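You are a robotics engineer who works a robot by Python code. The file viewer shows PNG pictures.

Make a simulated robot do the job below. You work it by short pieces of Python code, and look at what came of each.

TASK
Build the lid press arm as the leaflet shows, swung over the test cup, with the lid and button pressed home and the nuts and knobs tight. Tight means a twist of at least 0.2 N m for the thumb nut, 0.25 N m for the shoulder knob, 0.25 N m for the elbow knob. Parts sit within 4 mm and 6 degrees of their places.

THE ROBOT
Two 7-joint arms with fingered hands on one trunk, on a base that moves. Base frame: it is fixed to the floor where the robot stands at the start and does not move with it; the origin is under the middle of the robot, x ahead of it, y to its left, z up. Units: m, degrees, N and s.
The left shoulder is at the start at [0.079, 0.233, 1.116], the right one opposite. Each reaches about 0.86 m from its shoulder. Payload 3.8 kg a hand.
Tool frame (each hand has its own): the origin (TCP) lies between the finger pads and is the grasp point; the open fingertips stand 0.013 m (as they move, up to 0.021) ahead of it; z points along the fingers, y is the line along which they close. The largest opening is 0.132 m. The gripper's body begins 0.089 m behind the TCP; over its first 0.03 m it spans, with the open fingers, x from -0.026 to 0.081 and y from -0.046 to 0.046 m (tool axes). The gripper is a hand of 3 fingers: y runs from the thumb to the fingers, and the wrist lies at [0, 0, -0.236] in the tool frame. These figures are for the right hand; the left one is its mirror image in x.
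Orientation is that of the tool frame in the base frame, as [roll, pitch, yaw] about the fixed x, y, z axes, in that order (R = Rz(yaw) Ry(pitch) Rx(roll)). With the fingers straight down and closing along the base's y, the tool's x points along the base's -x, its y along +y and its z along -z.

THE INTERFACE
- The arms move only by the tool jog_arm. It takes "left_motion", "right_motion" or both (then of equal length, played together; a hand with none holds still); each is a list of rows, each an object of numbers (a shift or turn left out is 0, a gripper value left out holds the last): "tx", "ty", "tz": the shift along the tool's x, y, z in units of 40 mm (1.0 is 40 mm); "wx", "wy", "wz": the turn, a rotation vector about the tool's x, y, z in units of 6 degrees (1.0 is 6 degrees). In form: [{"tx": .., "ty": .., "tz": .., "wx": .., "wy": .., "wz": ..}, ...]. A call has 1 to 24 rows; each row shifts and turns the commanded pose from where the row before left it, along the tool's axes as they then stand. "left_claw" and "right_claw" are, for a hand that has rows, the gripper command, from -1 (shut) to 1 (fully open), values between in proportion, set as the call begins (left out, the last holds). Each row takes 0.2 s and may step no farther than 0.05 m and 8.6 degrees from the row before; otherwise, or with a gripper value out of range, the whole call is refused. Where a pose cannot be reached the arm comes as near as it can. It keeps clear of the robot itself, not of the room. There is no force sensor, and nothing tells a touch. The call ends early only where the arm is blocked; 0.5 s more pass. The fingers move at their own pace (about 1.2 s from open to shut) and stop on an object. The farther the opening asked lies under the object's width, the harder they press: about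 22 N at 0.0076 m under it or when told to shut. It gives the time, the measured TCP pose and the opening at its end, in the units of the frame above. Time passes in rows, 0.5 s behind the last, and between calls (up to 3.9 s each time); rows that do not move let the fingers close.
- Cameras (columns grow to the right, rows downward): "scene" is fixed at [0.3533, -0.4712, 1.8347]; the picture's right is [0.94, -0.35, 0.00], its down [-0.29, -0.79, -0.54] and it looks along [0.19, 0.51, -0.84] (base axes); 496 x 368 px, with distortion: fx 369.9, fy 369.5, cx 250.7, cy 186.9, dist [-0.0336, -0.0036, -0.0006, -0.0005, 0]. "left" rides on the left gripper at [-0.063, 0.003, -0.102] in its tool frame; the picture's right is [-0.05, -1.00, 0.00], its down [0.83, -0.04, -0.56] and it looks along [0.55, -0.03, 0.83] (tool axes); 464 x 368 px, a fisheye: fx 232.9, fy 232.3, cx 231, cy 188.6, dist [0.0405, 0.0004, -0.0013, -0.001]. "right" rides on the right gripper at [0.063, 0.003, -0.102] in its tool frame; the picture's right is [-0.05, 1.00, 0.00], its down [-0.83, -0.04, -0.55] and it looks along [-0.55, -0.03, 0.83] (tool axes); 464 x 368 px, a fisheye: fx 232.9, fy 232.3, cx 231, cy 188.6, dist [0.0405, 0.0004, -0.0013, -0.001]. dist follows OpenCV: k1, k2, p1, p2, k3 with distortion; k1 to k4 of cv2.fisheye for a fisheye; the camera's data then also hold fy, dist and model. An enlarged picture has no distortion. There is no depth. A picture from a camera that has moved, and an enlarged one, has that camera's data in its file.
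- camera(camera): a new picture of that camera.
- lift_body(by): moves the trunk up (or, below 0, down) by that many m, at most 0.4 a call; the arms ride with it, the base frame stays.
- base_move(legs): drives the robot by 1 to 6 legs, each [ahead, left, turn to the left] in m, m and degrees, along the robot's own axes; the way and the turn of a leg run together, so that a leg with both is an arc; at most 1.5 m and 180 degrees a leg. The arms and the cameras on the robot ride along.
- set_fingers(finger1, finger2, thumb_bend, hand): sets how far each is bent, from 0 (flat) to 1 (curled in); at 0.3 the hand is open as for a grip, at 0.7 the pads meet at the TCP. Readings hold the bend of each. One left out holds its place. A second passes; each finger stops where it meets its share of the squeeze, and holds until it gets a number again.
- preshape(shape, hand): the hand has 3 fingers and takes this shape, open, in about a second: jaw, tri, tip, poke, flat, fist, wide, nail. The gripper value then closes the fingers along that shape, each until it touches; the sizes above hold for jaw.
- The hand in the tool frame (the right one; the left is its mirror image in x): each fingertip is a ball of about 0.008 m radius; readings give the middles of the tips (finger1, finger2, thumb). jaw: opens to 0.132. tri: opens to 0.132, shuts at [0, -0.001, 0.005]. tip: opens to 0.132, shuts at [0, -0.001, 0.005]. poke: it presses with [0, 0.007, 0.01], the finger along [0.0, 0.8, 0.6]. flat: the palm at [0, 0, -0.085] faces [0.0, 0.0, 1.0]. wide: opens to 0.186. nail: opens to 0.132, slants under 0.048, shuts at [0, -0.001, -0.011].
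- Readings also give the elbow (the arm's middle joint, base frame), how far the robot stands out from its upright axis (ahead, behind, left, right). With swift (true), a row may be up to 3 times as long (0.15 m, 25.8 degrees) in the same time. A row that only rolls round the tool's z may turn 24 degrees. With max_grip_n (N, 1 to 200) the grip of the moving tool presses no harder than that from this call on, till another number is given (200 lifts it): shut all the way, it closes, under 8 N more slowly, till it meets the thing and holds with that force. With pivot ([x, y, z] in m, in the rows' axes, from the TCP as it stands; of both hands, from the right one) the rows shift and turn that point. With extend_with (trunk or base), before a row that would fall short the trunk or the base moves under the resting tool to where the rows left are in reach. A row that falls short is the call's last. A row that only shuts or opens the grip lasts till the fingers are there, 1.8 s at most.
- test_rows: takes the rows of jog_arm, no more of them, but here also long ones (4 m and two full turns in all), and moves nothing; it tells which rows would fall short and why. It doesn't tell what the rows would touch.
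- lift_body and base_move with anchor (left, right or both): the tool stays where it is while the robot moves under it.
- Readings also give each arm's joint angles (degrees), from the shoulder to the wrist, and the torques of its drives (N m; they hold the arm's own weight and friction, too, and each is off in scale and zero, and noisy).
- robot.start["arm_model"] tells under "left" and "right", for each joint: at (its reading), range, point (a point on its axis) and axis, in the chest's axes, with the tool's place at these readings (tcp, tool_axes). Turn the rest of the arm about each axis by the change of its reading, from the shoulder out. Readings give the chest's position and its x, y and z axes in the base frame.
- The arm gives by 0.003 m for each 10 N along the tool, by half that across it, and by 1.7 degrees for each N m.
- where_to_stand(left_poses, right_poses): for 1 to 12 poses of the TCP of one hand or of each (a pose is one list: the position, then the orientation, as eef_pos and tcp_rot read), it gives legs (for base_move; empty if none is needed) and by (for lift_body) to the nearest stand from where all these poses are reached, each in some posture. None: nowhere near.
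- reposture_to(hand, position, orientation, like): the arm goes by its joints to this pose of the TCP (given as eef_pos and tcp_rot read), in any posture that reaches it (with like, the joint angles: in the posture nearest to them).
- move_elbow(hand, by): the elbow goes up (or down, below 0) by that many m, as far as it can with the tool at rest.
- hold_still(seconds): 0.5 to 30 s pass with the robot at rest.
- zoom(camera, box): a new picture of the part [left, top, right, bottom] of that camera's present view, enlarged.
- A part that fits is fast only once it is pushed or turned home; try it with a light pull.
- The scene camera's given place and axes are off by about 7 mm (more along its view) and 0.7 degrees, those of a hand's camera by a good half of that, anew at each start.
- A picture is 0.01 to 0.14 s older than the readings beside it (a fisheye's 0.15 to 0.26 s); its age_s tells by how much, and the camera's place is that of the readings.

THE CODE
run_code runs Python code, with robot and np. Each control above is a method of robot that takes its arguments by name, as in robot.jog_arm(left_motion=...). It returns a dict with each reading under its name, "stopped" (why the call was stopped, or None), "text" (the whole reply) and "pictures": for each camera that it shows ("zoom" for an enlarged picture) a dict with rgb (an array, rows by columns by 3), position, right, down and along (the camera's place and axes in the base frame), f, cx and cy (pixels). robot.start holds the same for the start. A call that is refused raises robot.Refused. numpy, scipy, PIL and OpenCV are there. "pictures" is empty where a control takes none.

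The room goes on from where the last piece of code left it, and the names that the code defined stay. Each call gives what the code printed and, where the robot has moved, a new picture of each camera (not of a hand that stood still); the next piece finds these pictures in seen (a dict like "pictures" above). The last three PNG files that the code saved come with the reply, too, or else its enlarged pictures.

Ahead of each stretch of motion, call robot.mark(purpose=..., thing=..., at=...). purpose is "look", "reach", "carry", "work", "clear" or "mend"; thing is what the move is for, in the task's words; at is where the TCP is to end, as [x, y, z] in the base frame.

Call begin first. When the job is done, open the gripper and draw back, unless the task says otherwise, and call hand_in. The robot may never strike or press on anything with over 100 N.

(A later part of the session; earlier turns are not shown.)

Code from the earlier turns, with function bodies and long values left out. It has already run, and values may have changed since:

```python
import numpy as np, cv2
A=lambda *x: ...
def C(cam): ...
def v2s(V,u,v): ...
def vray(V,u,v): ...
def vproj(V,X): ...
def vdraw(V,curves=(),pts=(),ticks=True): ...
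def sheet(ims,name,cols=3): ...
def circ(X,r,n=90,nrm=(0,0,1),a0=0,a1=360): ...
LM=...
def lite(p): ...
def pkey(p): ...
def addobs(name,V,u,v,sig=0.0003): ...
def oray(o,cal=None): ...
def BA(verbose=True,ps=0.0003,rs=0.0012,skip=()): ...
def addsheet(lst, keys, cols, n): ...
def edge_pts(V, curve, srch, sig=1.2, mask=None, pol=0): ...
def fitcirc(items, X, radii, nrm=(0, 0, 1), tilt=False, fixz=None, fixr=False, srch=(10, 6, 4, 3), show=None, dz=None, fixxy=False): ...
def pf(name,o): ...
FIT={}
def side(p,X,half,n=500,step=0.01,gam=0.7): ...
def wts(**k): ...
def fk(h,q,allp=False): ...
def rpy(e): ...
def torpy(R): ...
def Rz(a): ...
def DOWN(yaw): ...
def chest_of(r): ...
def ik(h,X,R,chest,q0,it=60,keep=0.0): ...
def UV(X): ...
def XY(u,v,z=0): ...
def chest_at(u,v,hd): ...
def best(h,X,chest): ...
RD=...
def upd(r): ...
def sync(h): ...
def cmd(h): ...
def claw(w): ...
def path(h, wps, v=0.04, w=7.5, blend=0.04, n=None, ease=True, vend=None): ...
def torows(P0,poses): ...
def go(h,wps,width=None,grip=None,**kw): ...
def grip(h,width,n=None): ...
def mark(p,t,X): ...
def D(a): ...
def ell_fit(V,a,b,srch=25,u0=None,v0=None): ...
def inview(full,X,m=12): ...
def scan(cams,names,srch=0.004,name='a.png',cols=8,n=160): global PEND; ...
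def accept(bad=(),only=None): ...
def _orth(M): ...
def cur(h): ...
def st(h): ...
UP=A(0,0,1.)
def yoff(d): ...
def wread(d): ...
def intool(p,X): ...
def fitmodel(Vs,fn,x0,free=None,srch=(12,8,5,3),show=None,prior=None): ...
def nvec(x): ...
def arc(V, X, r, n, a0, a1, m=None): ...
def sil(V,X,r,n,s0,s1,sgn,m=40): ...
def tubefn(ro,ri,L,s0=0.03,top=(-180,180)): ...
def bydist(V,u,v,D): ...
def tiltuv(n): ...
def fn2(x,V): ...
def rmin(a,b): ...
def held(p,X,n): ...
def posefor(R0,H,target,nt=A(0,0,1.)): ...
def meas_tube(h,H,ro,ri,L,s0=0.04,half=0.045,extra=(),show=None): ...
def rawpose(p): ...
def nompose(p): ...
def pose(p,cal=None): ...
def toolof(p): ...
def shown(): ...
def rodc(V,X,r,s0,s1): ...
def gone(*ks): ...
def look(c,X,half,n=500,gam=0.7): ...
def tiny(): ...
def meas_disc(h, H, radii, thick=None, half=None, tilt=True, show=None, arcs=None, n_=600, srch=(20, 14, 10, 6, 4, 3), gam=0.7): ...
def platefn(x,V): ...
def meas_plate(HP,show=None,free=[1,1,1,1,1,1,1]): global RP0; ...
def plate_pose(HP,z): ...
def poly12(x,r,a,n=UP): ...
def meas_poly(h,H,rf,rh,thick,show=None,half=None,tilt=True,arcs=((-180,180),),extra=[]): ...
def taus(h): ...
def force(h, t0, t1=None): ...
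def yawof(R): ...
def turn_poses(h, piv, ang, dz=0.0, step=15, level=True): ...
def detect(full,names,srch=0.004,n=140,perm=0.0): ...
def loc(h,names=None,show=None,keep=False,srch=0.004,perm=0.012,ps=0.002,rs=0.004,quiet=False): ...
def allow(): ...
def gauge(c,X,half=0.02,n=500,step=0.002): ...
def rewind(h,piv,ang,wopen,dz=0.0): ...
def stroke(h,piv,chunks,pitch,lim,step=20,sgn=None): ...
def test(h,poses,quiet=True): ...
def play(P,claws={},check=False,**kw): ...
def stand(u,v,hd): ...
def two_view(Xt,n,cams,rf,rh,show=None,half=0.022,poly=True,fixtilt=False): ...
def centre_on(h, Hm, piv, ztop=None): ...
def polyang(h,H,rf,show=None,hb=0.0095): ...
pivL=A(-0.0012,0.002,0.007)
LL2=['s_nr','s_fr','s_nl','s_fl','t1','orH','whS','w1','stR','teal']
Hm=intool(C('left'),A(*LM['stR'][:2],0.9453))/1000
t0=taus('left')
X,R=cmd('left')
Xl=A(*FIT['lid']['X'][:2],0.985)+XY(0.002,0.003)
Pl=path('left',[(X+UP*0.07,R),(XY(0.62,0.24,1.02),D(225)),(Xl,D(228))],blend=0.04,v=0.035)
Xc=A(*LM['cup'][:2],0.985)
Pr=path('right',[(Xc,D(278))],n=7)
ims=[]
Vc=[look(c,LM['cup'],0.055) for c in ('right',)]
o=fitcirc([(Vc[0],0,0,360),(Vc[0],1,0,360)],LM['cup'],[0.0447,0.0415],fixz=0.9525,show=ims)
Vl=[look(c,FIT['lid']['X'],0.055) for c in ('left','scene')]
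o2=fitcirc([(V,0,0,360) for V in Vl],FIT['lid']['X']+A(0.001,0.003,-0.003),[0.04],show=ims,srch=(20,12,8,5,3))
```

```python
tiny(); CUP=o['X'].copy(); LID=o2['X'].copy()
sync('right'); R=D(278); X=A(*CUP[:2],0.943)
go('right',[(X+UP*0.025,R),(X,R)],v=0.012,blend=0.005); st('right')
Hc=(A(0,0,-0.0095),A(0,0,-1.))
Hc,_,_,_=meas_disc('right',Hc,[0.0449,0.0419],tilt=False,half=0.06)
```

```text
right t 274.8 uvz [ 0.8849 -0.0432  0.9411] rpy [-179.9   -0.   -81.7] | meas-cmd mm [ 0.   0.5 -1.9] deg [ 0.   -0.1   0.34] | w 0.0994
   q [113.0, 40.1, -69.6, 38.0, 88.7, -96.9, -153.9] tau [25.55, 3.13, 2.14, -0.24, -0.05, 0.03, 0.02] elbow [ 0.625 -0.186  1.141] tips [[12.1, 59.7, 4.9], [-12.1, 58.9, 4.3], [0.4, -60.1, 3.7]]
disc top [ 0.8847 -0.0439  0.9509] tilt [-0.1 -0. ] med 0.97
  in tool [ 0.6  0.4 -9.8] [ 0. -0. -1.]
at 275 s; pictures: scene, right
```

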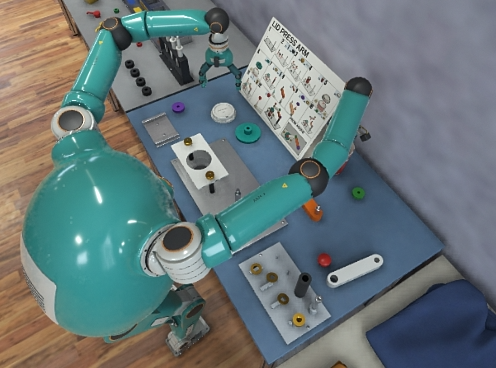

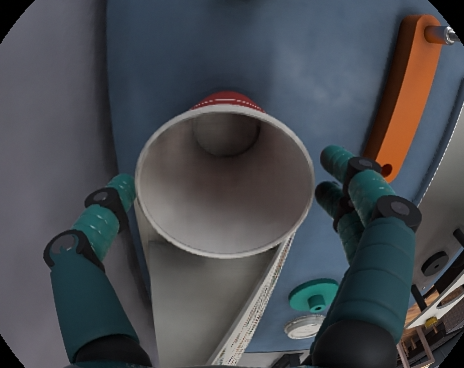

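```python
grip('right',0,5); st('right')
X,R=cmd('right'); CC=(LM['stL']+LM['stR'])/2; CC[:2]=LM['peg'][:2]; print(UV(CC))
Xg=A(CC[0],CC[1],1.055)
mark('carry','test cup',Xg)
P=path('right',[(X+UP*0.03,R),(XY(0.73,-0.04,1.06),R),(XY(0.54,0.11,1.08),D(272)),(Xg+UP*0.02,D(270)),(Xg,None)],blend=0.04,v=0.035)
play({'right':P},check=True)
loc('right'); loc('left'); st('right')
def cupfn(x,V):
    n=nvec(x); c=[]
    if V['src']['cam']=='right': c=[arc(V,x[:3],0.0449,n,-180,180),arc(V,x[:3]-n*x[5],x[6],n,100,260)]
    return c
ims=[]; p=C('right'); T,R=toolof(p); Xt=T+R@Hc[0]
V=look('right',Xt-UP*0.02,0.065,n=600)
x,m=fitmodel([V],cupfn,[*Xt,0,0,0.107,0.0295],free=[1,1,1,1,1,0,1],srch=(20,12,8,5,3),show=ims); n=nvec(x); print(UV(x[:3]),tiltuv(n),x[5:],m)
B=x[:3]-n*0.113
for c in ('left','scene'): ims.append(vdraw(look(c,B+UP*0.02,0.07,n=600),[circ(B,0.03,nrm=n),circ(x[:3],0.045,nrm=n),circ(A(CC[0],CC[1],0.9312),0.0392)]))
sheet(ims,'a.png')
```

```text
right t 276.7 uvz [ 0.8849 -0.0432  0.9415] rpy [-179.9    0.   -81.7] | meas-cmd mm [ 0.   0.5 -1.5] deg [ 0.02 -0.09  0.34] | w 0.0752
   q [113.1, 40.1, -69.6, 37.9, 88.7, -97.0, -153.9] tau [25.86, 3.24, 2.35, -0.22, -0.06, 0.01, -0.02] elbow [ 0.623 -0.188  1.143] tips [[12.6, 44.1, 5.1], [-12.0, 44.2, 4.6], [-0.3, -48.8, 3.7]]
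[0.485  0.1473 0.9477]
loc right corr [ 2.3  0.6 -0.9] [ 0.04 -0.02 -0.06] sd [0.4 0.3 0.4] purple:0.0 orH:0.0 teal:0.0 stR:0.0 
loc left corr [-0.1 -1.2  0. ] [ 0.04 -0.08 -0.04] sd [0.2 0.1 0.2] s_nl:0.1 s_fl:0.0 purple:0.0 green:0.0 whS:0.0 teal:0.1 w1:0.1 
right t 280.8 uvz [0.4861 0.1449 1.0547] rpy [179.6  -0.1 -89.5] | meas-cmd mm [ 1.1 -2.4 -0.3] deg [-0.15  0.36  0.49] | w 0.0707
   q [137.3, 35.8, -71.2, 105.6, 118.2, -91.8, -66.7] tau [17.68, 3.26, 3.83, -3.17, 0.0, -0.01, 0.01] elbow [ 0.58  -0.14   1.268] tips [[12.0, 42.2, 5.0], [-12.3, 41.5, 4.4], [0.5, -46.7, 4.0]]
[0.4844 0.1452 1.065 ] [-1.31 -1.14] [0.107  0.0273] 0.6667151011745597
at 281 s; pictures: scene, right, a.png
```

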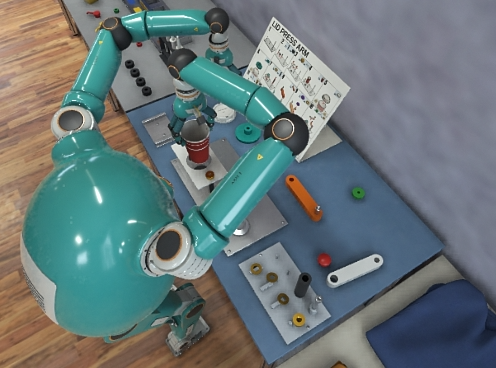

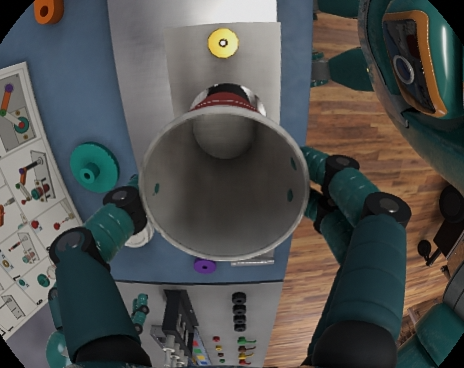

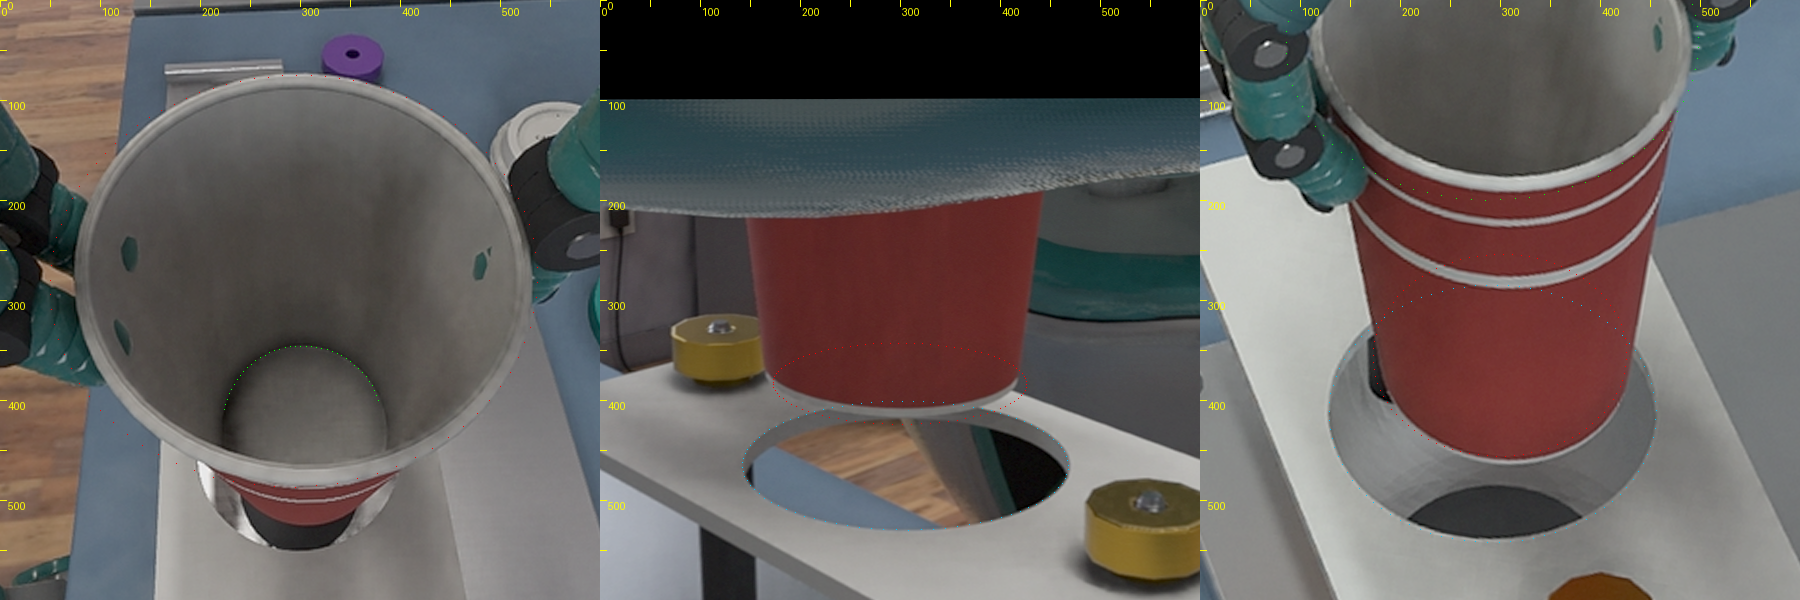

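```python
Vr=look('right',A(CC[0],CC[1],1.05),0.07,n=600); Vs_=look('scene',A(CC[0],CC[1],1.01),0.09,n=700); Vl_=look('left',B+UP*0.01,0.06,n=600)
Xt0=A(CC[0],CC[1],1.066)+XY(0.002,0.002)
ims=[]
o=fitcirc([(Vr,0,0,360),(Vs_,0,0,360)],Xt0,[0.045],nrm=XY(0,0.05,1),tilt=True,fixr=True,srch=(30,20,12,8,5,3)); pf('rim',o)
def cupfn(x,V):
    n=nvec(x); c=V['src']['cam']; Bc=x[:3]-n*0.1115
    if c=='right': return [arc(V,x[:3],0.045,n,-180,180),arc(V,x[:3]-n*x[5],x[6],n,100,260)]
    if c=='scene': return [arc(V,x[:3],0.045,n,-180,180),arc(V,Bc,0.03,n,-70,70)]
    return [arc(V,Bc,0.03,n,-80,80)]
n=o['n']; x,m=fitmodel([Vr,Vs_,Vl_],cupfn,[*o['X'],n[0]/n[2],n[1]/n[2],0.107,0.0275],srch=(20,12,8,5,3),show=ims); n=nvec(x); B=x[:3]-n*0.1115
print(UV(x[:3]),tiltuv(n),x[5:],m,'bottom',UV(B-CC)*1000)
sheet([cv2.resize(i,(500,500)) for i in ims],'a.png')
```

```text
rim X [0.4501 0.2382 1.0641] d mm [90.] n [0.046 0.056 0.997] tilt 4.1 med 0.98
[0.4822 0.1459 1.0665] [-2.37  1.45] [0.0966 0.0259] 0.7572431846555903 bottom [ 1.7991 -4.2074  7.422 ]
at 281 s; pictures: a.png
```

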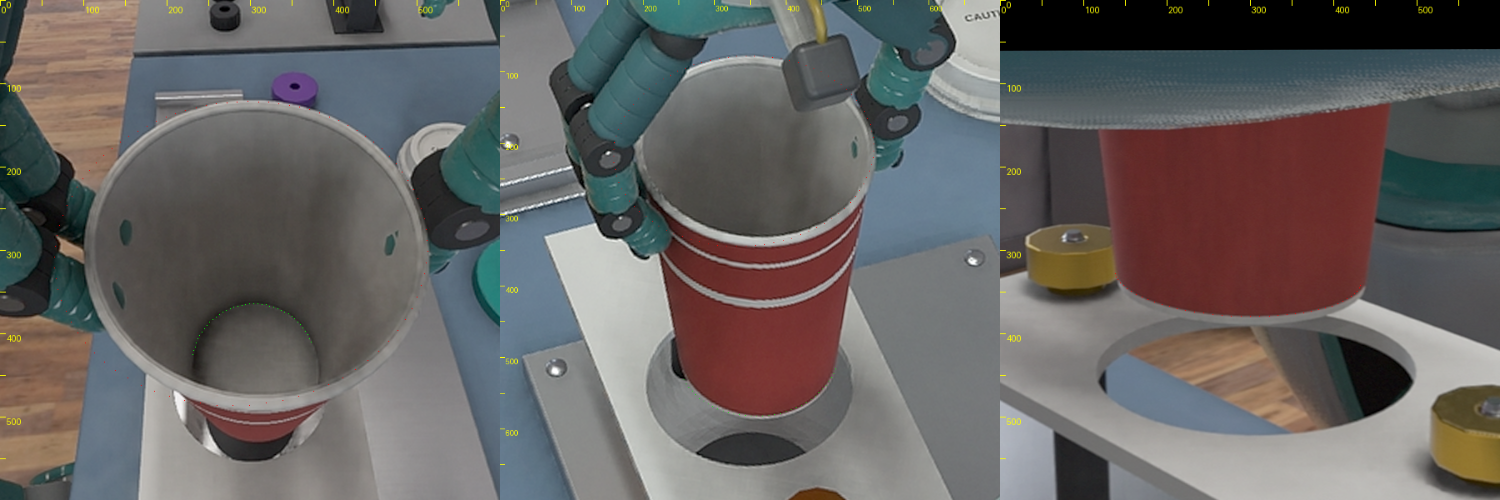

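```python
n=XY(np.radians(-2.0),np.radians(0.7),1); n/=np.linalg.norm(n)
B=CC+XY(0.0022,-0.003); B[2]=0.9545
HC=held(C('right'),B,n); sync('right'); t0=taus('right')
Xg,Rg=posefor(cmd('right')[1],HC,A(CC[0],CC[1],0.8633+0.0015))
mark('carry','test cup',Xg)
go('right',[(Xg+UP*0.075,Rg),(Xg+UP*0.01,Rg),(Xg,Rg)],v=0.014,blend=0.005)
print(force('right',t0),RD['right_width'])
ims=[vdraw(look(c,A(CC[0],CC[1],0.91),0.07,n=450)) for c in ('left','scene')]
sheet(ims,'a.png')
```

```text
(array([0.5, 0.2, 1.8]), -0.03) 0.0703
at 283 s; pictures: scene, right, a.png
```

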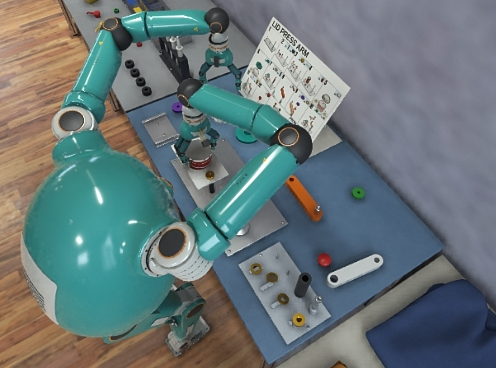

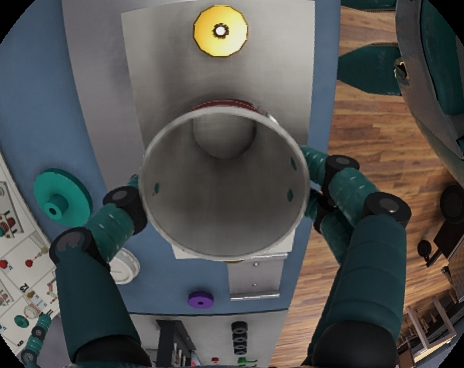

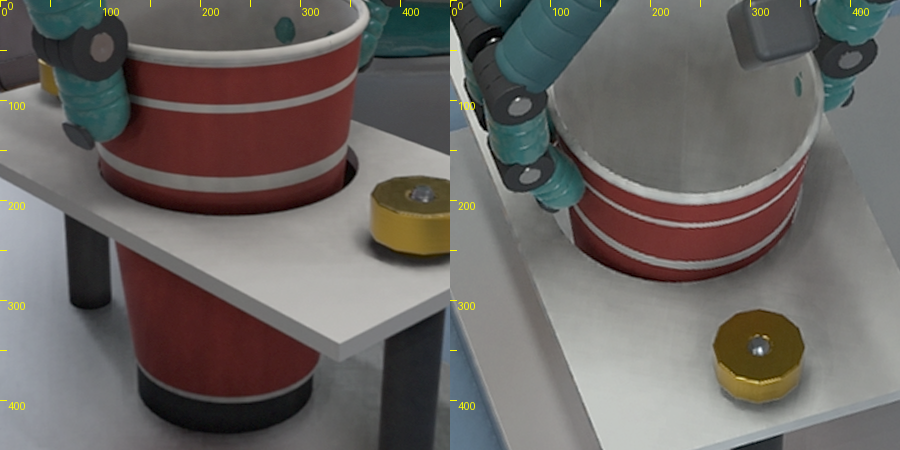

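```python
X,R=cmd('right'); mark('clear','test cup',XY(0.66,-0.11,1.05))
play({'right':[(X+XY(-0.001,0.0005,-0.0005),R)]})
grip('right',0.105)
X,R=cmd('right')
Pr=path('right',[(X+UP*0.075,R),(XY(0.66,-0.11,1.05),D(298))],blend=0.03,v=0.035)
sync('left'); Rl=D(228); Xl=A(*LID[:2],0.885)
Pl=path('left',[(Xl,Rl)],n=8)
mark('reach','lid',Xl)
play({'right':Pr,'left':[cmd('left')]*(len(Pr)-8)+Pl},{'left':claw(0.106)},check=True)
loc('left',keep=True); loc('right',keep=True); st('left')
ims=[]; Vs=[look(c,A(CC[0],CC[1],0.977),0.06) for c in ('right','scene')]
o=fitcirc([(V,0,0,360) for V in Vs],A(CC[0],CC[1],0.9755),[0.045],tilt=True,show=ims,srch=(16,10,6,4)); pf('cup',o); print(UV(o['X']-CC)*1000); CUP=o['X'].copy()
Vs=[look(c,LID,0.06) for c in ('left',)]
o2=fitcirc([(V,0,0,360) for V in Vs],LID,[0.0402],fixz=LID[2],show=ims,srch=(12,8,5,3)); pf('lid',o2); print(UV(o2['X'])); LID=o2['X'].copy()
sheet(ims,'a.png')
```

```text
loc left corr [-0.3  0.   0. ] [-0.    0.02  0.04] sd [0.5 0.5 0.3] s_fl:0.0 purple:0.0 teal:0.0 
loc right corr [ 1.5 -0.2 -2.1] [-0.05  0.03  0.11] sd [0.3 0.2 0.2] s_fl:0.1 s_nr:0.1 s_fr:0.1 t1:0.1 purple:0.0 orH:0.1 teal:0.0 w1:0.1 stR:0.1 
left t 288.2 uvz [0.6841 0.3601 0.8853] rpy [-179.8    0.  -131.9] | meas-cmd mm [-0.9 -1.6  0.3] deg [-0.09 -0.14  0.13] | w 0.1048
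   q [107.4, 65.4, -80.9, 88.0, -82.5, 83.7, -7.7] tau [13.39, 6.46, 7.49, -0.43, -0.09, -0.06, 0.05] elbow [0.419 0.5   1.146] tips [[-11.3, 60.8, 5.4], [12.3, 59.9, 4.6], [-0.5, -62.3, 3.7]]
cup X [0.4496 0.2359 0.9771] d mm [88.43] n [ 0.022 -0.024  0.999] tilt 1.8 med 0.63
[ 1.1355 -0.7507 29.3774]
lid X [0.6041 0.4849 0.8588] d mm [80.52] n [0. 0. 1.] tilt 0.0 med 0.21
[0.685  0.3618 0.8588]
at 288 s; pictures: scene, right, left, a.png
```

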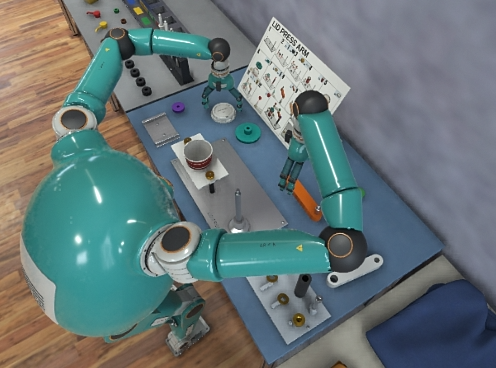

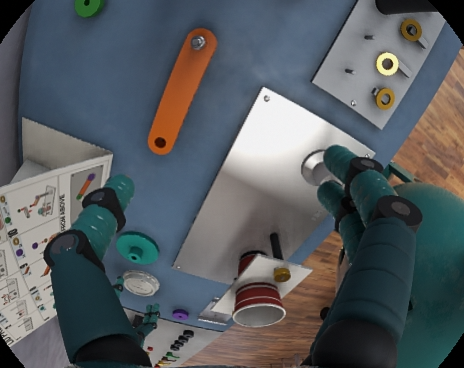

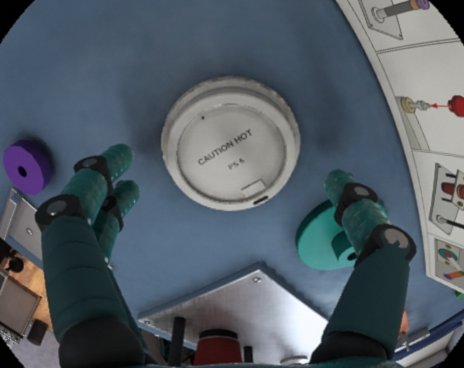

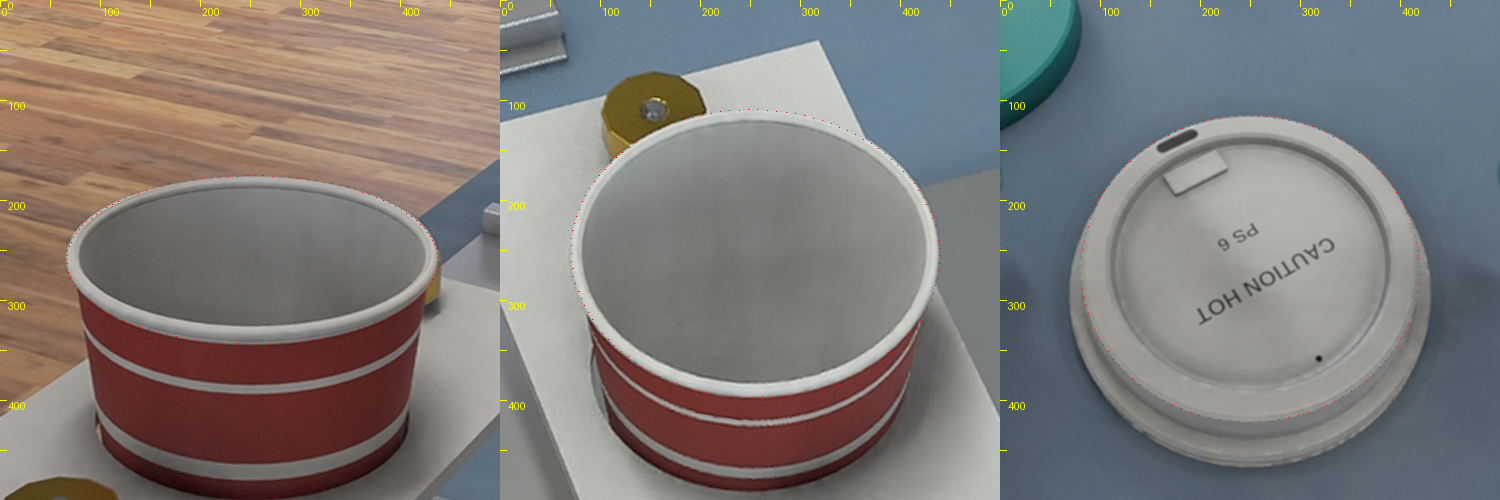

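```python
sync('left'); Xl=A(*LID[:2],0.857)
mark('reach','lid',Xl)
go('left',[(Xl+UP*0.015,Rl),(Xl,Rl)],v=0.01,blend=0.004,width=0.1)
loc('left',['s_fl','purple','teal','s_nl','stL']); st('left'); print(intool(C('left'),LID))
grip('left',0,4); st('left')
X,R=cmd('left'); mark('carry','lid',X+UP*0.04)
go('left',[(X+UP*0.04,R)],v=0.012); st('left')
ims=[]; HLd=(A(0,0,-0.0018),A(0,0,-1.))
HLd,_,_,_=meas_disc('left',HLd,[0.04025],half=0.06,show=ims); 
ims.append(vdraw(look('scene',X+UP*0.035,0.07,n=600)))
sheet(ims,'a.png')
```

```text
loc left corr [3.  1.3 3.5] [-0.03  0.03 -0.89] sd [0.5 1.1 0.7] s_fl:0.1 s_nl:0.1 FEW
left t 289.4 uvz [0.6887 0.3626 0.8605] rpy [-179.8   -0.  -132.8] | meas-cmd mm [3.7 0.8 3.5] deg [-0.14 -0.1  -0.8 ] | w 0.0991
   q [104.8, 64.3, -81.6, 87.2, -84.3, 81.1, -7.9] tau [13.53, 6.09, 7.19, -0.56, -0.05, -0.04, -0.04] elbow [0.425 0.501 1.138] tips [[-11.6, 57.5, 5.2], [11.7, 58.1, 4.7], [-0.2, -59.2, 4.1]]
[3.1259 2.1966 1.6334]
left t 290.9 uvz [0.6866 0.3612 0.8597] rpy [-179.7    0.1 -131.9] | meas-cmd mm [ 1.6 -0.6  2.7] deg [-0.12 -0.24  0.07] | w 0.0778
   q [104.9, 64.3, -81.5, 87.3, -84.2, 81.1, -7.9] tau [13.38, 6.02, 6.4, -0.86, 0.01, 0.09, -0.02] elbow [0.425 0.502 1.136] tips [[-11.2, 46.2, 4.7], [11.7, 46.1, 5.2], [0.4, -50.4, 4.3]]
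left t 292.6 uvz [0.6854 0.3611 0.8981] rpy [-179.9   -0.1 -132.3] | meas-cmd mm [ 0.5 -0.7  1.1] deg [-0.09 -0.01 -0.33] | w 0.0754
   q [108.0, 65.4, -79.8, 87.1, -82.1, 85.5, -8.8] tau [13.78, 5.98, 7.34, -0.81, 0.0, 0.01, 0.01] elbow [0.421 0.502 1.154] tips [[-11.9, 44.4, 5.1], [12.5, 44.9, 5.2], [0.5, -49.8, 4.6]]
disc top [0.6868 0.3598 0.898 ] tilt [0.45 1.01] med 0.14
  in tool [-0.  -1.8  0. ] [-0.017  0.005 -1.   ]
at 293 s; pictures: scene, left, a.png
```

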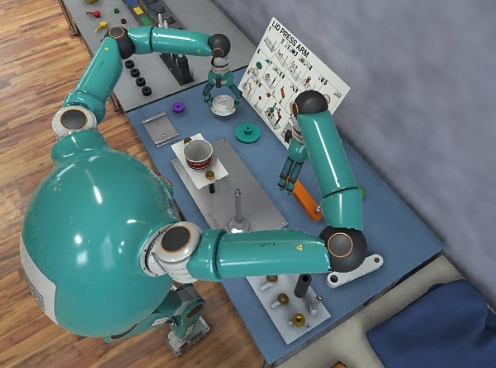

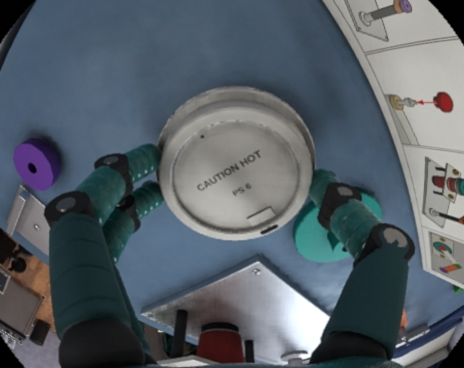

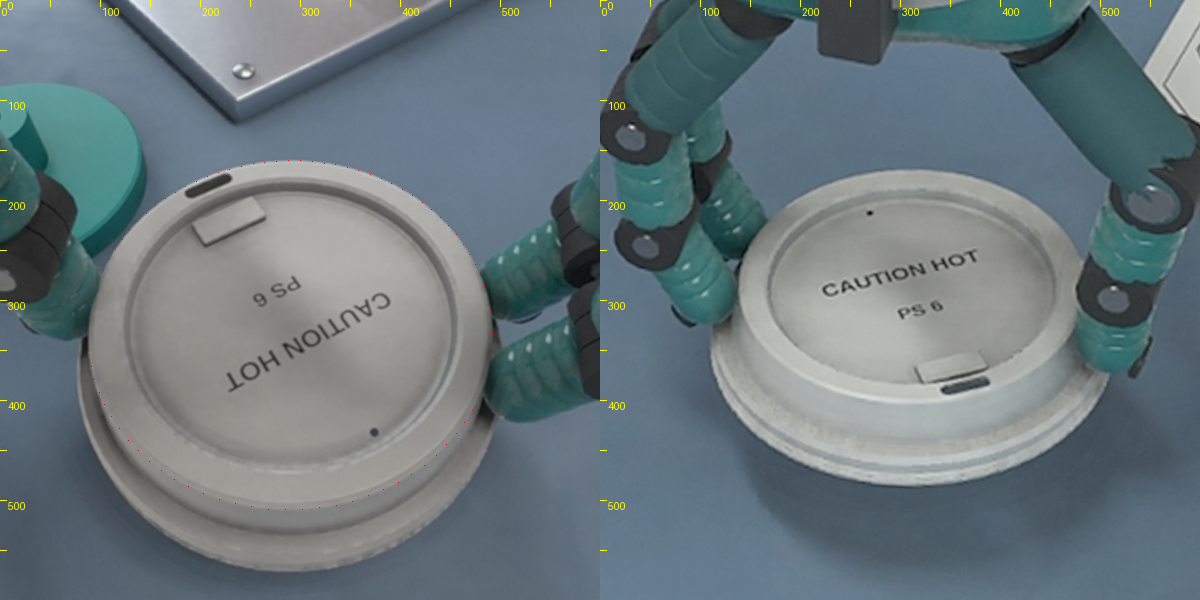

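```python
X,R=cmd('left')
Xg,Rg=posefor(D(153),HLd,A(CUP[0],CUP[1],0.979+0.008+0.0194))
mark('carry','lid',Xg)
P=path('left',[(X+UP*0.125,D(215)),(Xg+UP*0.025,Rg),(Xg,Rg)],blend=0.05,v=0.035)
play({'left':P},check=True)
loc('left',keep=True); loc('right'); st('left')
HLd,Xt,n,V=meas_disc('left',HLd,[0.04025],half=0.06); print('off',UV(Xt-n*0.019-CUP)*1000)
ims=[vdraw(look(c,A(CUP[0],CUP[1],0.985),0.06),[circ(Xt,0.04025,nrm=n),circ(Xt-n*0.0194,0.047,nrm=n),circ(CUP,0.0442)]) for c in ('left','right','scene')]
sheet(ims,'a.png')
```

```text
loc left corr [-0.7 -1.3  3.6] [ 0.09 -0.07 -0.01] sd [0.3 0.2 0.2] s_fl:0.1 s_nr:0.1 purple:0.0 stR:0.1 stL:0.1 
loc right corr [ 1.9 -0.7  0.7] [-0.02 -0.17  0.04] sd [0.4 0.2 0.2] s_fl:0.1 s_nr:0.1 s_fr:0.0 t1:0.1 purple:0.1 orH:0.1 teal:0.1 w1:0.1 stR:0.1 
left t 296.1 uvz [0.4865 0.1474 1.0094] rpy [179.7   1.  152.9] | meas-cmd mm [-0.5 -0.8  2.9] deg [ 0.01 -0.06 -0.09] | w 0.0755
   q [124.8, 56.7, -66.7, 128.2, -66.7, 91.7, -27.6] tau [11.04, 4.08, 6.22, -1.68, 0.07, 0.05, 0.06] elbow [0.451 0.443 1.218] tips [[-11.9, 44.4, 5.1], [12.0, 43.8, 4.4], [0.5, -49.8, 4.6]]
disc top [0.4857 0.1456 1.0094] tilt [-0.03  0.25] med 0.26
  in tool [-0.1 -1.9  0. ] [-0.016  0.009 -1.   ]
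off [-0.4744 -0.9847 13.3084]
at 296 s; pictures: scene, left, a.png
```

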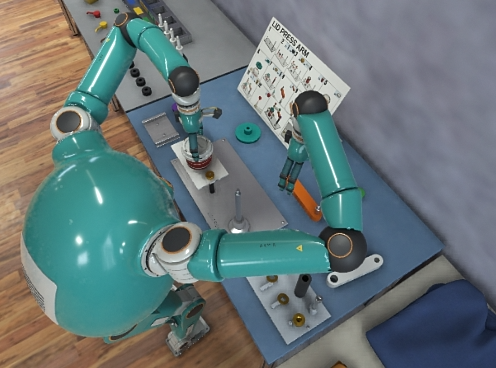

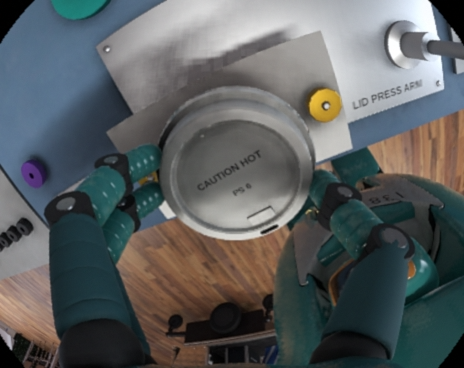

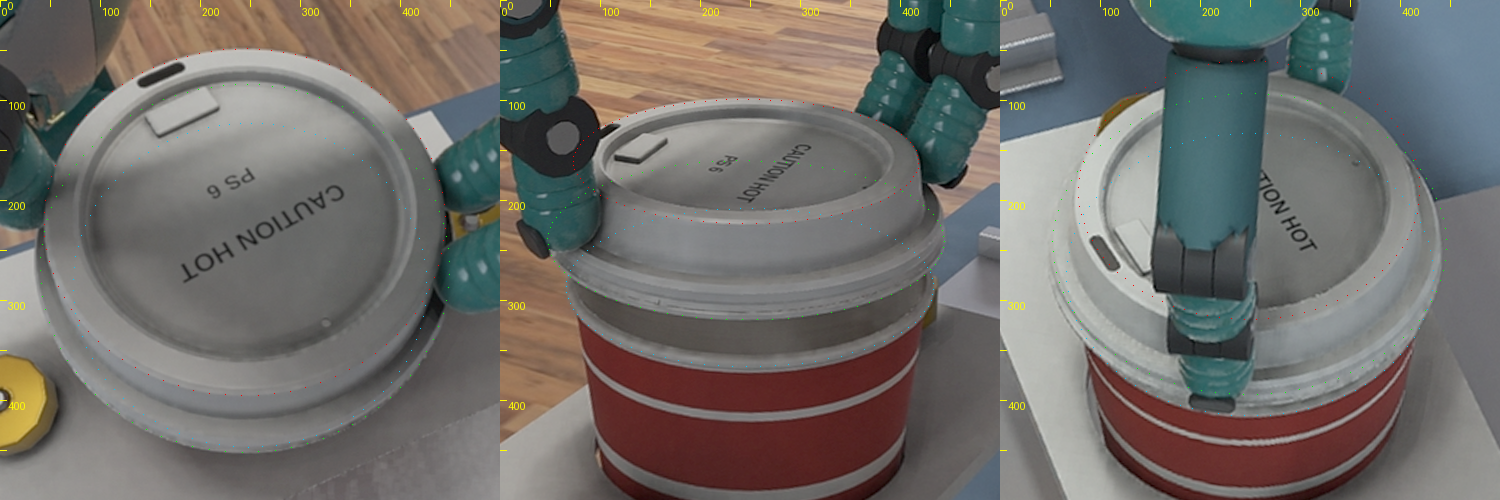

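```python
sync('left'); t0=taus('left')
Xg,Rg=posefor(cmd('left')[1],HLd,A(CUP[0],CUP[1],0.9955))
go('left',[(Xg+UP*0.008,Rg),(Xg,Rg)],v=0.004,blend=0.002)
LL3=['s_fl','s_nr','s_fr','purple','stR','stL','teal']; LR3=['s_fl','s_nr','s_fr','t1','purple','orH','teal','w1','stR']
print(force('left',t0)); loc('left',LL3); loc('right',LR3,quiet=True); st('left')
HL2,Xt,n,V=meas_disc('left',HLd,[0.04025],half=0.06); print('off',UV(Xt-CUP)*1000)
sheet([gauge('right',A(CUP[0],CUP[1],0.975),half=0.055,n=700,step=0.005),vdraw(look('scene',A(CUP[0],CUP[1],0.985),0.06,n=700))],'a.png')
```

```text
(array([-1.4, -0.5,  6.6]), 0.02)
loc left corr [-1.1 -0.5 -0.2] [-0.12 -0.02 -0.03] sd [0.4 0.3 0.2] s_fl:0.0 s_nr:0.1 purple:0.0 stR:0.1 
left t 297.7 uvz [0.4868 0.1499 0.9951] rpy [-179.9    0.9  153. ] | meas-cmd mm [-0.1  1.7 -0.4] deg [-0.55  0.33  0.05] | w 0.0753
   q [123.3, 56.9, -67.3, 129.0, -68.2, 91.1, -27.7] tau [10.21, 2.52, 4.17, -1.3, -0.25, 0.26, 0.04] elbow [0.452 0.446 1.214] tips [[-11.9, 44.4, 5.1], [12.0, 43.8, 4.4], [0.5, -51.2, 2.7]]
disc top [0.4884 0.1475 0.9957] tilt [2.69 1.27] med 0.65
  in tool [-2.5 -1.4 -0.6] [-0.047  0.039 -0.998]
off [ 2.2119  1.0014 18.6773]
at 298 s; pictures: scene, left, a.png
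```

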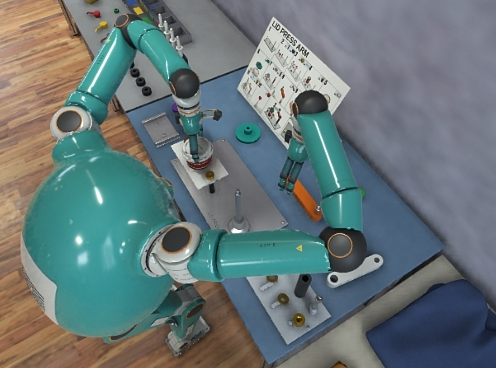

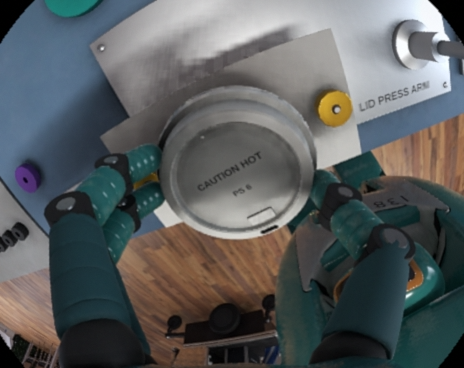

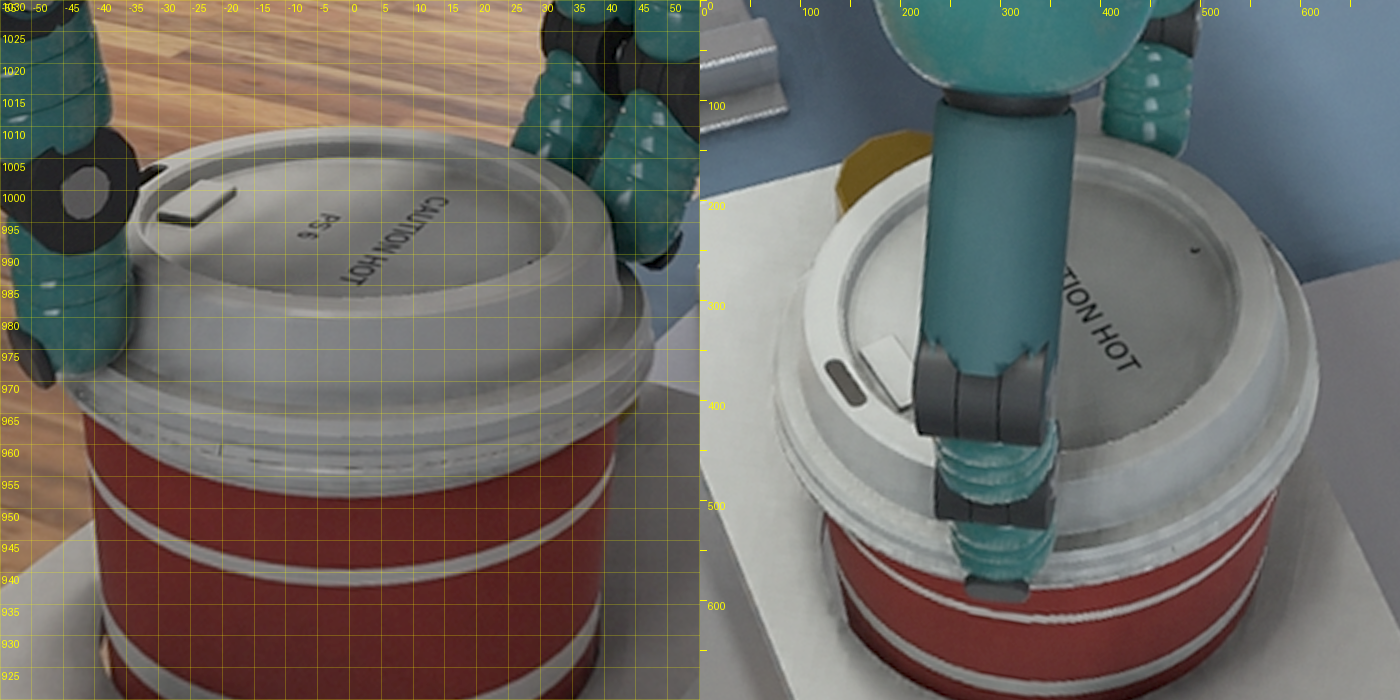

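```python
X,R=cmd('left'); mark('work','lid',A(CUP[0],CUP[1],1.0))
play({'left':[(X+UP*0.001,R)]},{'left':claw(0.096)})
Rl=D(153); Xp=A(CUP[0],CUP[1],1.018)
go('left',[(Xp,Rl)],n=3)
grip('left',0.022); t0=taus('left')
def lidfit(show=None,z0=0.9955):
    loc('right',LR3,quiet=True)
    V=look('right',A(CUP[0],CUP[1],0.985),0.06,n=700)
    def fn(x,V):
        n=nvec(x); return [arc(V,x[:3],0.04025,n,-180,180),arc(V,x[:3]-n*0.0194,0.0468,n,-75,75)]
    x,m=fitmodel([V],fn,[CUP[0],CUP[1],z0,0,0],free=[0,0,1,1,1],srch=(14,10,6,4,3),show=show)
    print('lid top z %.4f'%x[2],'tilt',tiltuv(nvec(x)),'med %.2f'%m); return x[2]
ims=[]; zl=lidfit(ims)
go('left',[(A(CUP[0],CUP[1],1.003),Rl)],v=0.004); print(force('left',t0),RD['left_fingertips']); st('left')
zl=lidfit(ims); sheet(ims,'a.png')
```

```text
lid top z 0.9937 tilt [0.54 0.4 ] med 0.31
(array([-0.8,  0.6, 13.4]), 0.01) [[-0.012, 0.0181, 0.0055], [0.012, 0.0191, 0.005], [0.0, -0.0204, 0.0043]]
left t 303.6 uvz [0.4858 0.1483 1.0068] rpy [179.9   0.3 153. ] | meas-cmd mm [-0.3  1.8  3.8] deg [-0.07 -0.27 -0.05] | w 0.0225
   q [124.0, 56.3, -66.2, 127.5, -66.5, 92.5, -27.9] tau [7.33, 2.25, 2.15, -0.81, -0.16, -0.19, -0.06] elbow [0.453 0.447 1.217] tips [[-12.0, 18.1, 5.5], [12.0, 19.1, 5.0], [0.0, -20.4, 4.3]]
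lid top z 0.9942 tilt [-3.95 -0.34] med 0.82
at 304 s; pictures: scene, left, a.png
```

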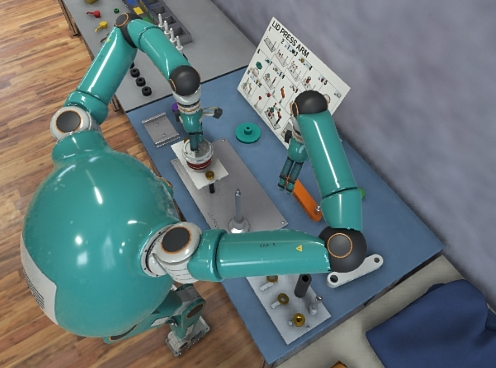

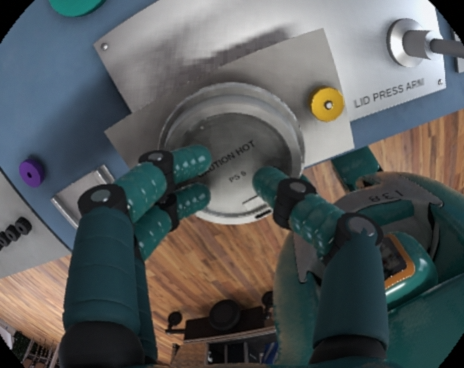

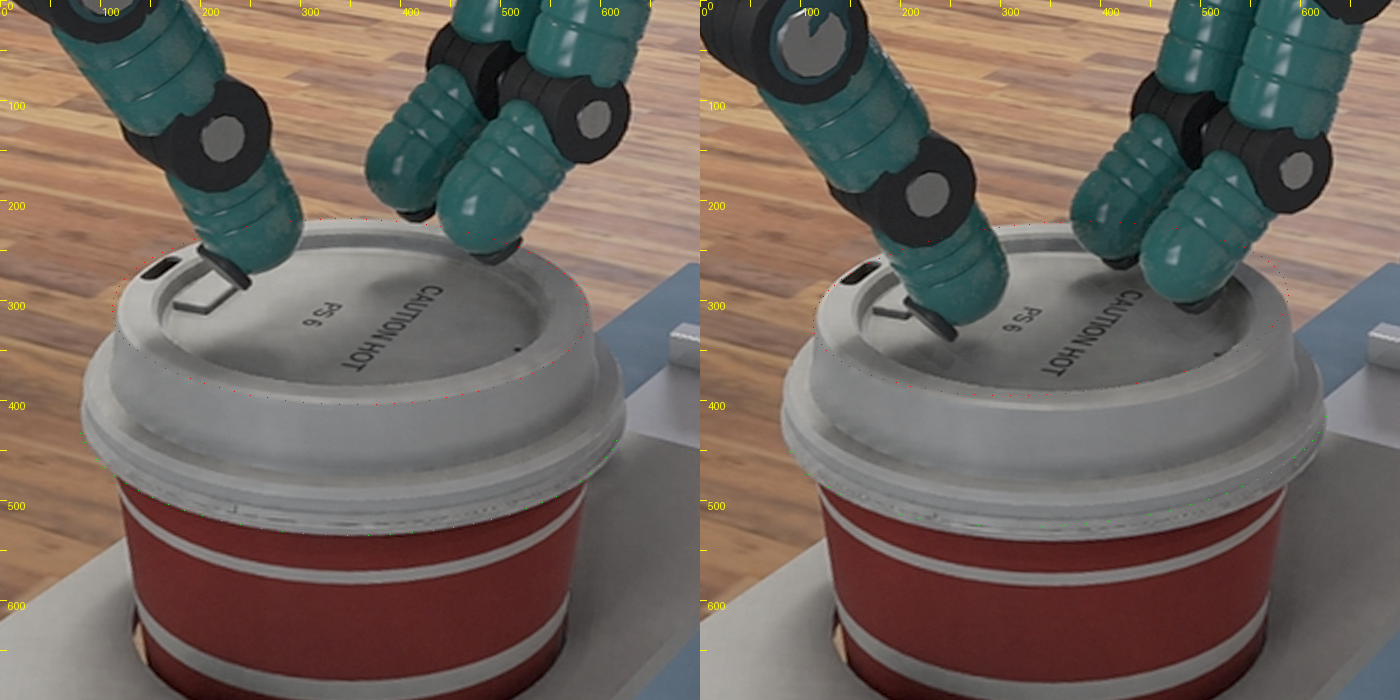

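```python
def skirtgap():
    V=look('right',A(CUP[0],CUP[1],0.97),0.05,n=600,gam=1); im=V['rgb'].astype(float)[:,270:330].mean(1)
    red=(im[:,0]-im[:,1])/(im.sum(1)+1); r=red>0.5*red[300:].max(); e=np.where(np.diff(r[250:].astype(int))!=0)[0]+250
    return e,V
ims=[]
e,V=skirtgap(); print('now',e,np.diff(e)); ims.append(vdraw(V))
for z in (1.001,0.999,0.997):
    go('left',[(A(CUP[0],CUP[1],z),Rl)],n=2,ease=False); F=force('left',t0)
    e,V=skirtgap(); print(z,F,e,np.diff(e),RD['left_fingertips'],cur('left')[0][2])
ims.append(vdraw(V)); sheet(ims,'a.png')
```

```text
now [417 448 463 562 587] [31 15 99 25]
1.001 (array([-1.2,  0.9, 17.8]), -0.09) [408 435 450 549 574] [27 15 99 25] [[-0.012, 0.0181, 0.0055], [0.012, 0.0191, 0.005], [-0.0004, -0.0192, 0.0036]] 1.0052516408657222
0.999 (array([-2.4,  0.3, 21.8]), 0.08) [408 435 449 548 573] [27 14 99 25] [[-0.012, 0.0181, 0.0055], [0.012, 0.0191, 0.005], [-0.0004, -0.0192, 0.0036]] 1.0052822901501037
0.997 (array([-2.4,  1.4, 27.3]), 0.04) [413 440 455 553 579] [27 15 98 26] [[-0.0111, 0.0177, 0.0046], [0.0119, 0.0181, 0.0048], [-0.0002, -0.0191, 0.0043]] 1.005144027836377
at 306 s; pictures: scene, a.png
```

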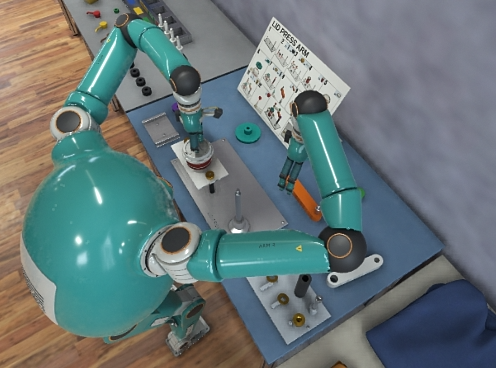

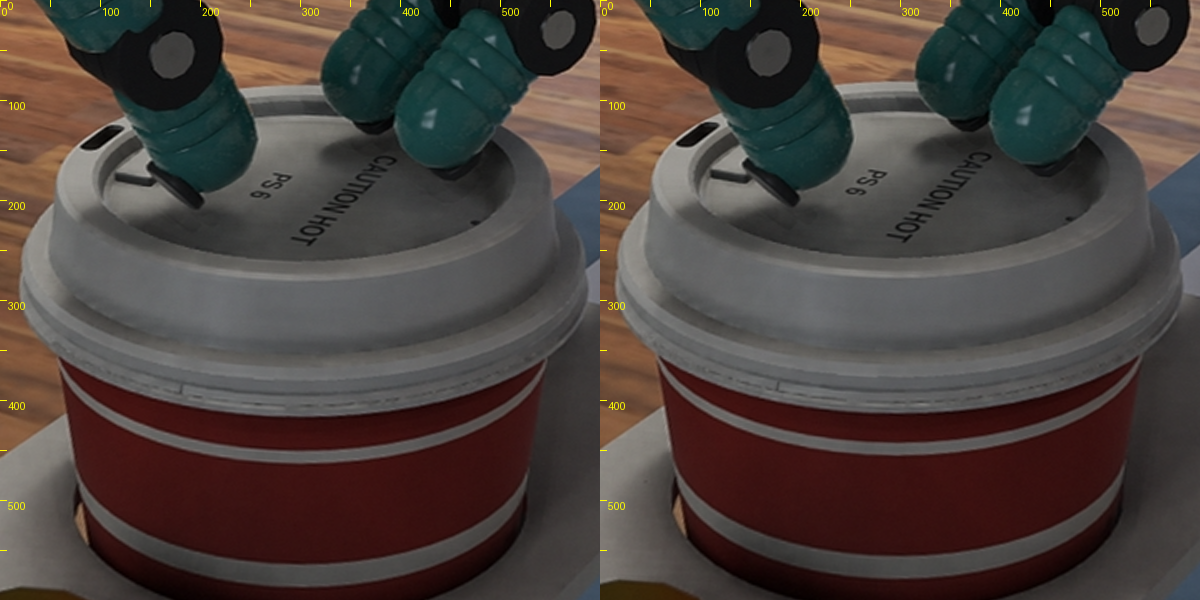

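```python
go('left',[(A(CUP[0],CUP[1],0.994),Rl)],n=2,ease=False); F=force('left',t0); e,V=skirtgap(); print(F,np.diff(e))
go('left',[(A(CUP[0],CUP[1],1.016),Rl)],n=4)
ims=[]; zl=lidfit(ims,0.992); e,V=skirtgap(); print('free',e,np.diff(e))
grip('left',0.098)
go('left',[(A(CUP[0],CUP[1],zl-0.0005),Rl)],n=4)
loc('left',LL3); st('left'); print(intool(C('left'),A(CUP[0],CUP[1],zl)))
sheet(ims,'a.png')
```

```text
(array([-2.8,  1.8, 33.3]), -0.09) [27 14 99 25]
lid top z 0.9925 tilt [0.42 0.18] med 0.32
free [419 447 462 561 586] [28 15 99 25]
loc left corr [-0.5 -1.1  0.7] [ 0.01  0.04 -0.01] sd [0.3 0.3 0.2] s_fl:0.1 s_nr:0.0 purple:0.1 stR:0.0 
left t 310.7 uvz [0.4853 0.1491 0.9909] rpy [-180.    -0.3  152.9] | meas-cmd mm [-0.8  2.6 -1.1] deg [ 0.12  0.27 -0.08] | w 0.0966
   q [121.6, 55.9, -67.8, 128.8, -69.0, 91.1, -27.6] tau [10.87, 4.14, 6.2, -1.3, -0.1, -0.07, -0.01] elbow [0.455 0.449 1.21 ] tips [[-12.0, 56.8, 4.2], [12.2, 56.9, 5.6], [-0.4, -57.8, 3.7]]
[-1.9303 -1.9577 -1.5904]
at 311 s; pictures: scene, left, a.png
```

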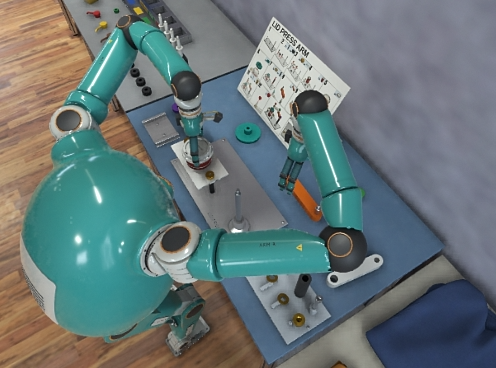

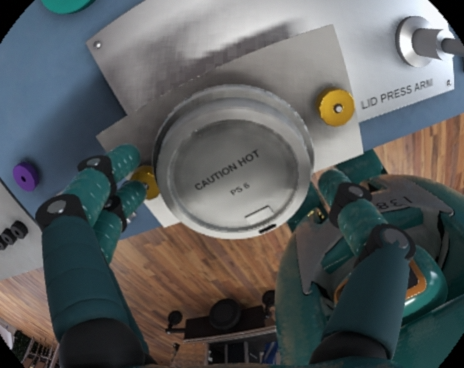

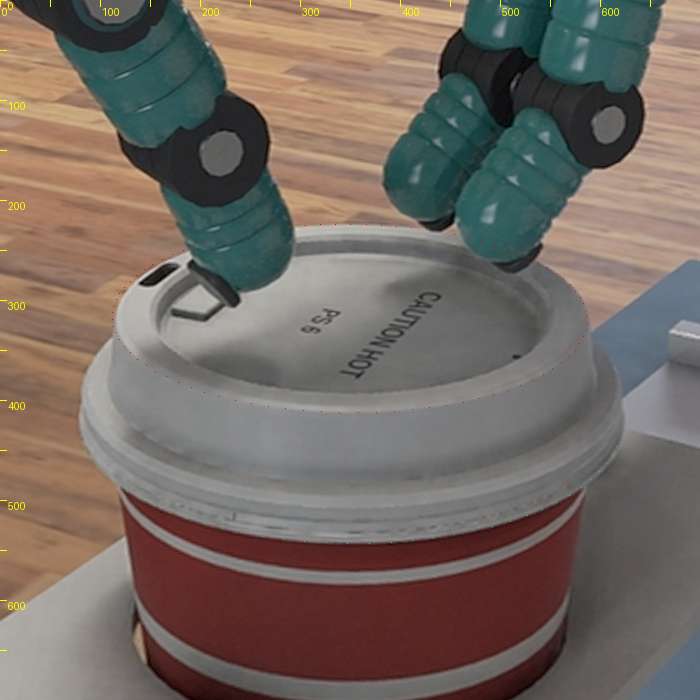

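```python
X,R=centre_on('left',A(-0.0019,-0.002,0),A(0,-0.001,0))
play({'left':[(X,R)]},{'left':-1},max_grip_n=4)
go('left',[(X+UP*0.005,R)],n=3)
loc('right',LR3,quiet=True); e,V=skirtgap(); print(e,np.diff(e)); ims=[vdraw(V)]
ims.append(gauge('right',A(CUP[0],CUP[1],0.87),half=0.04,n=600,step=0.005))
loc('left',LL3); HL2,Xt,n,V=meas_disc('left',(A(0,-0.001,-0.0015),A(0,0,-1.)),[0.04025],half=0.06); print('off',UV(Xt-CC)*1000)
sheet(ims,'a.png')
```

```text
[406 434 449 547 573] [28 15 98 26]
loc left corr [-1.  -0.2 -0.7] [-0.05  0.07  0.01] sd [0.4 0.3 0.2] s_fl:0.1 s_nr:0.1 purple:0.0 stR:0.1 
disc top [0.4854 0.1458 0.991 ] tilt [ 3.94 -2.02] med 0.40
  in tool [ 0.7 -1.8  4. ] [-0.074  0.001 -0.997]
off [ 0.353  -1.4162 43.2765]
at 316 s; pictures: scene, left, a.png
```

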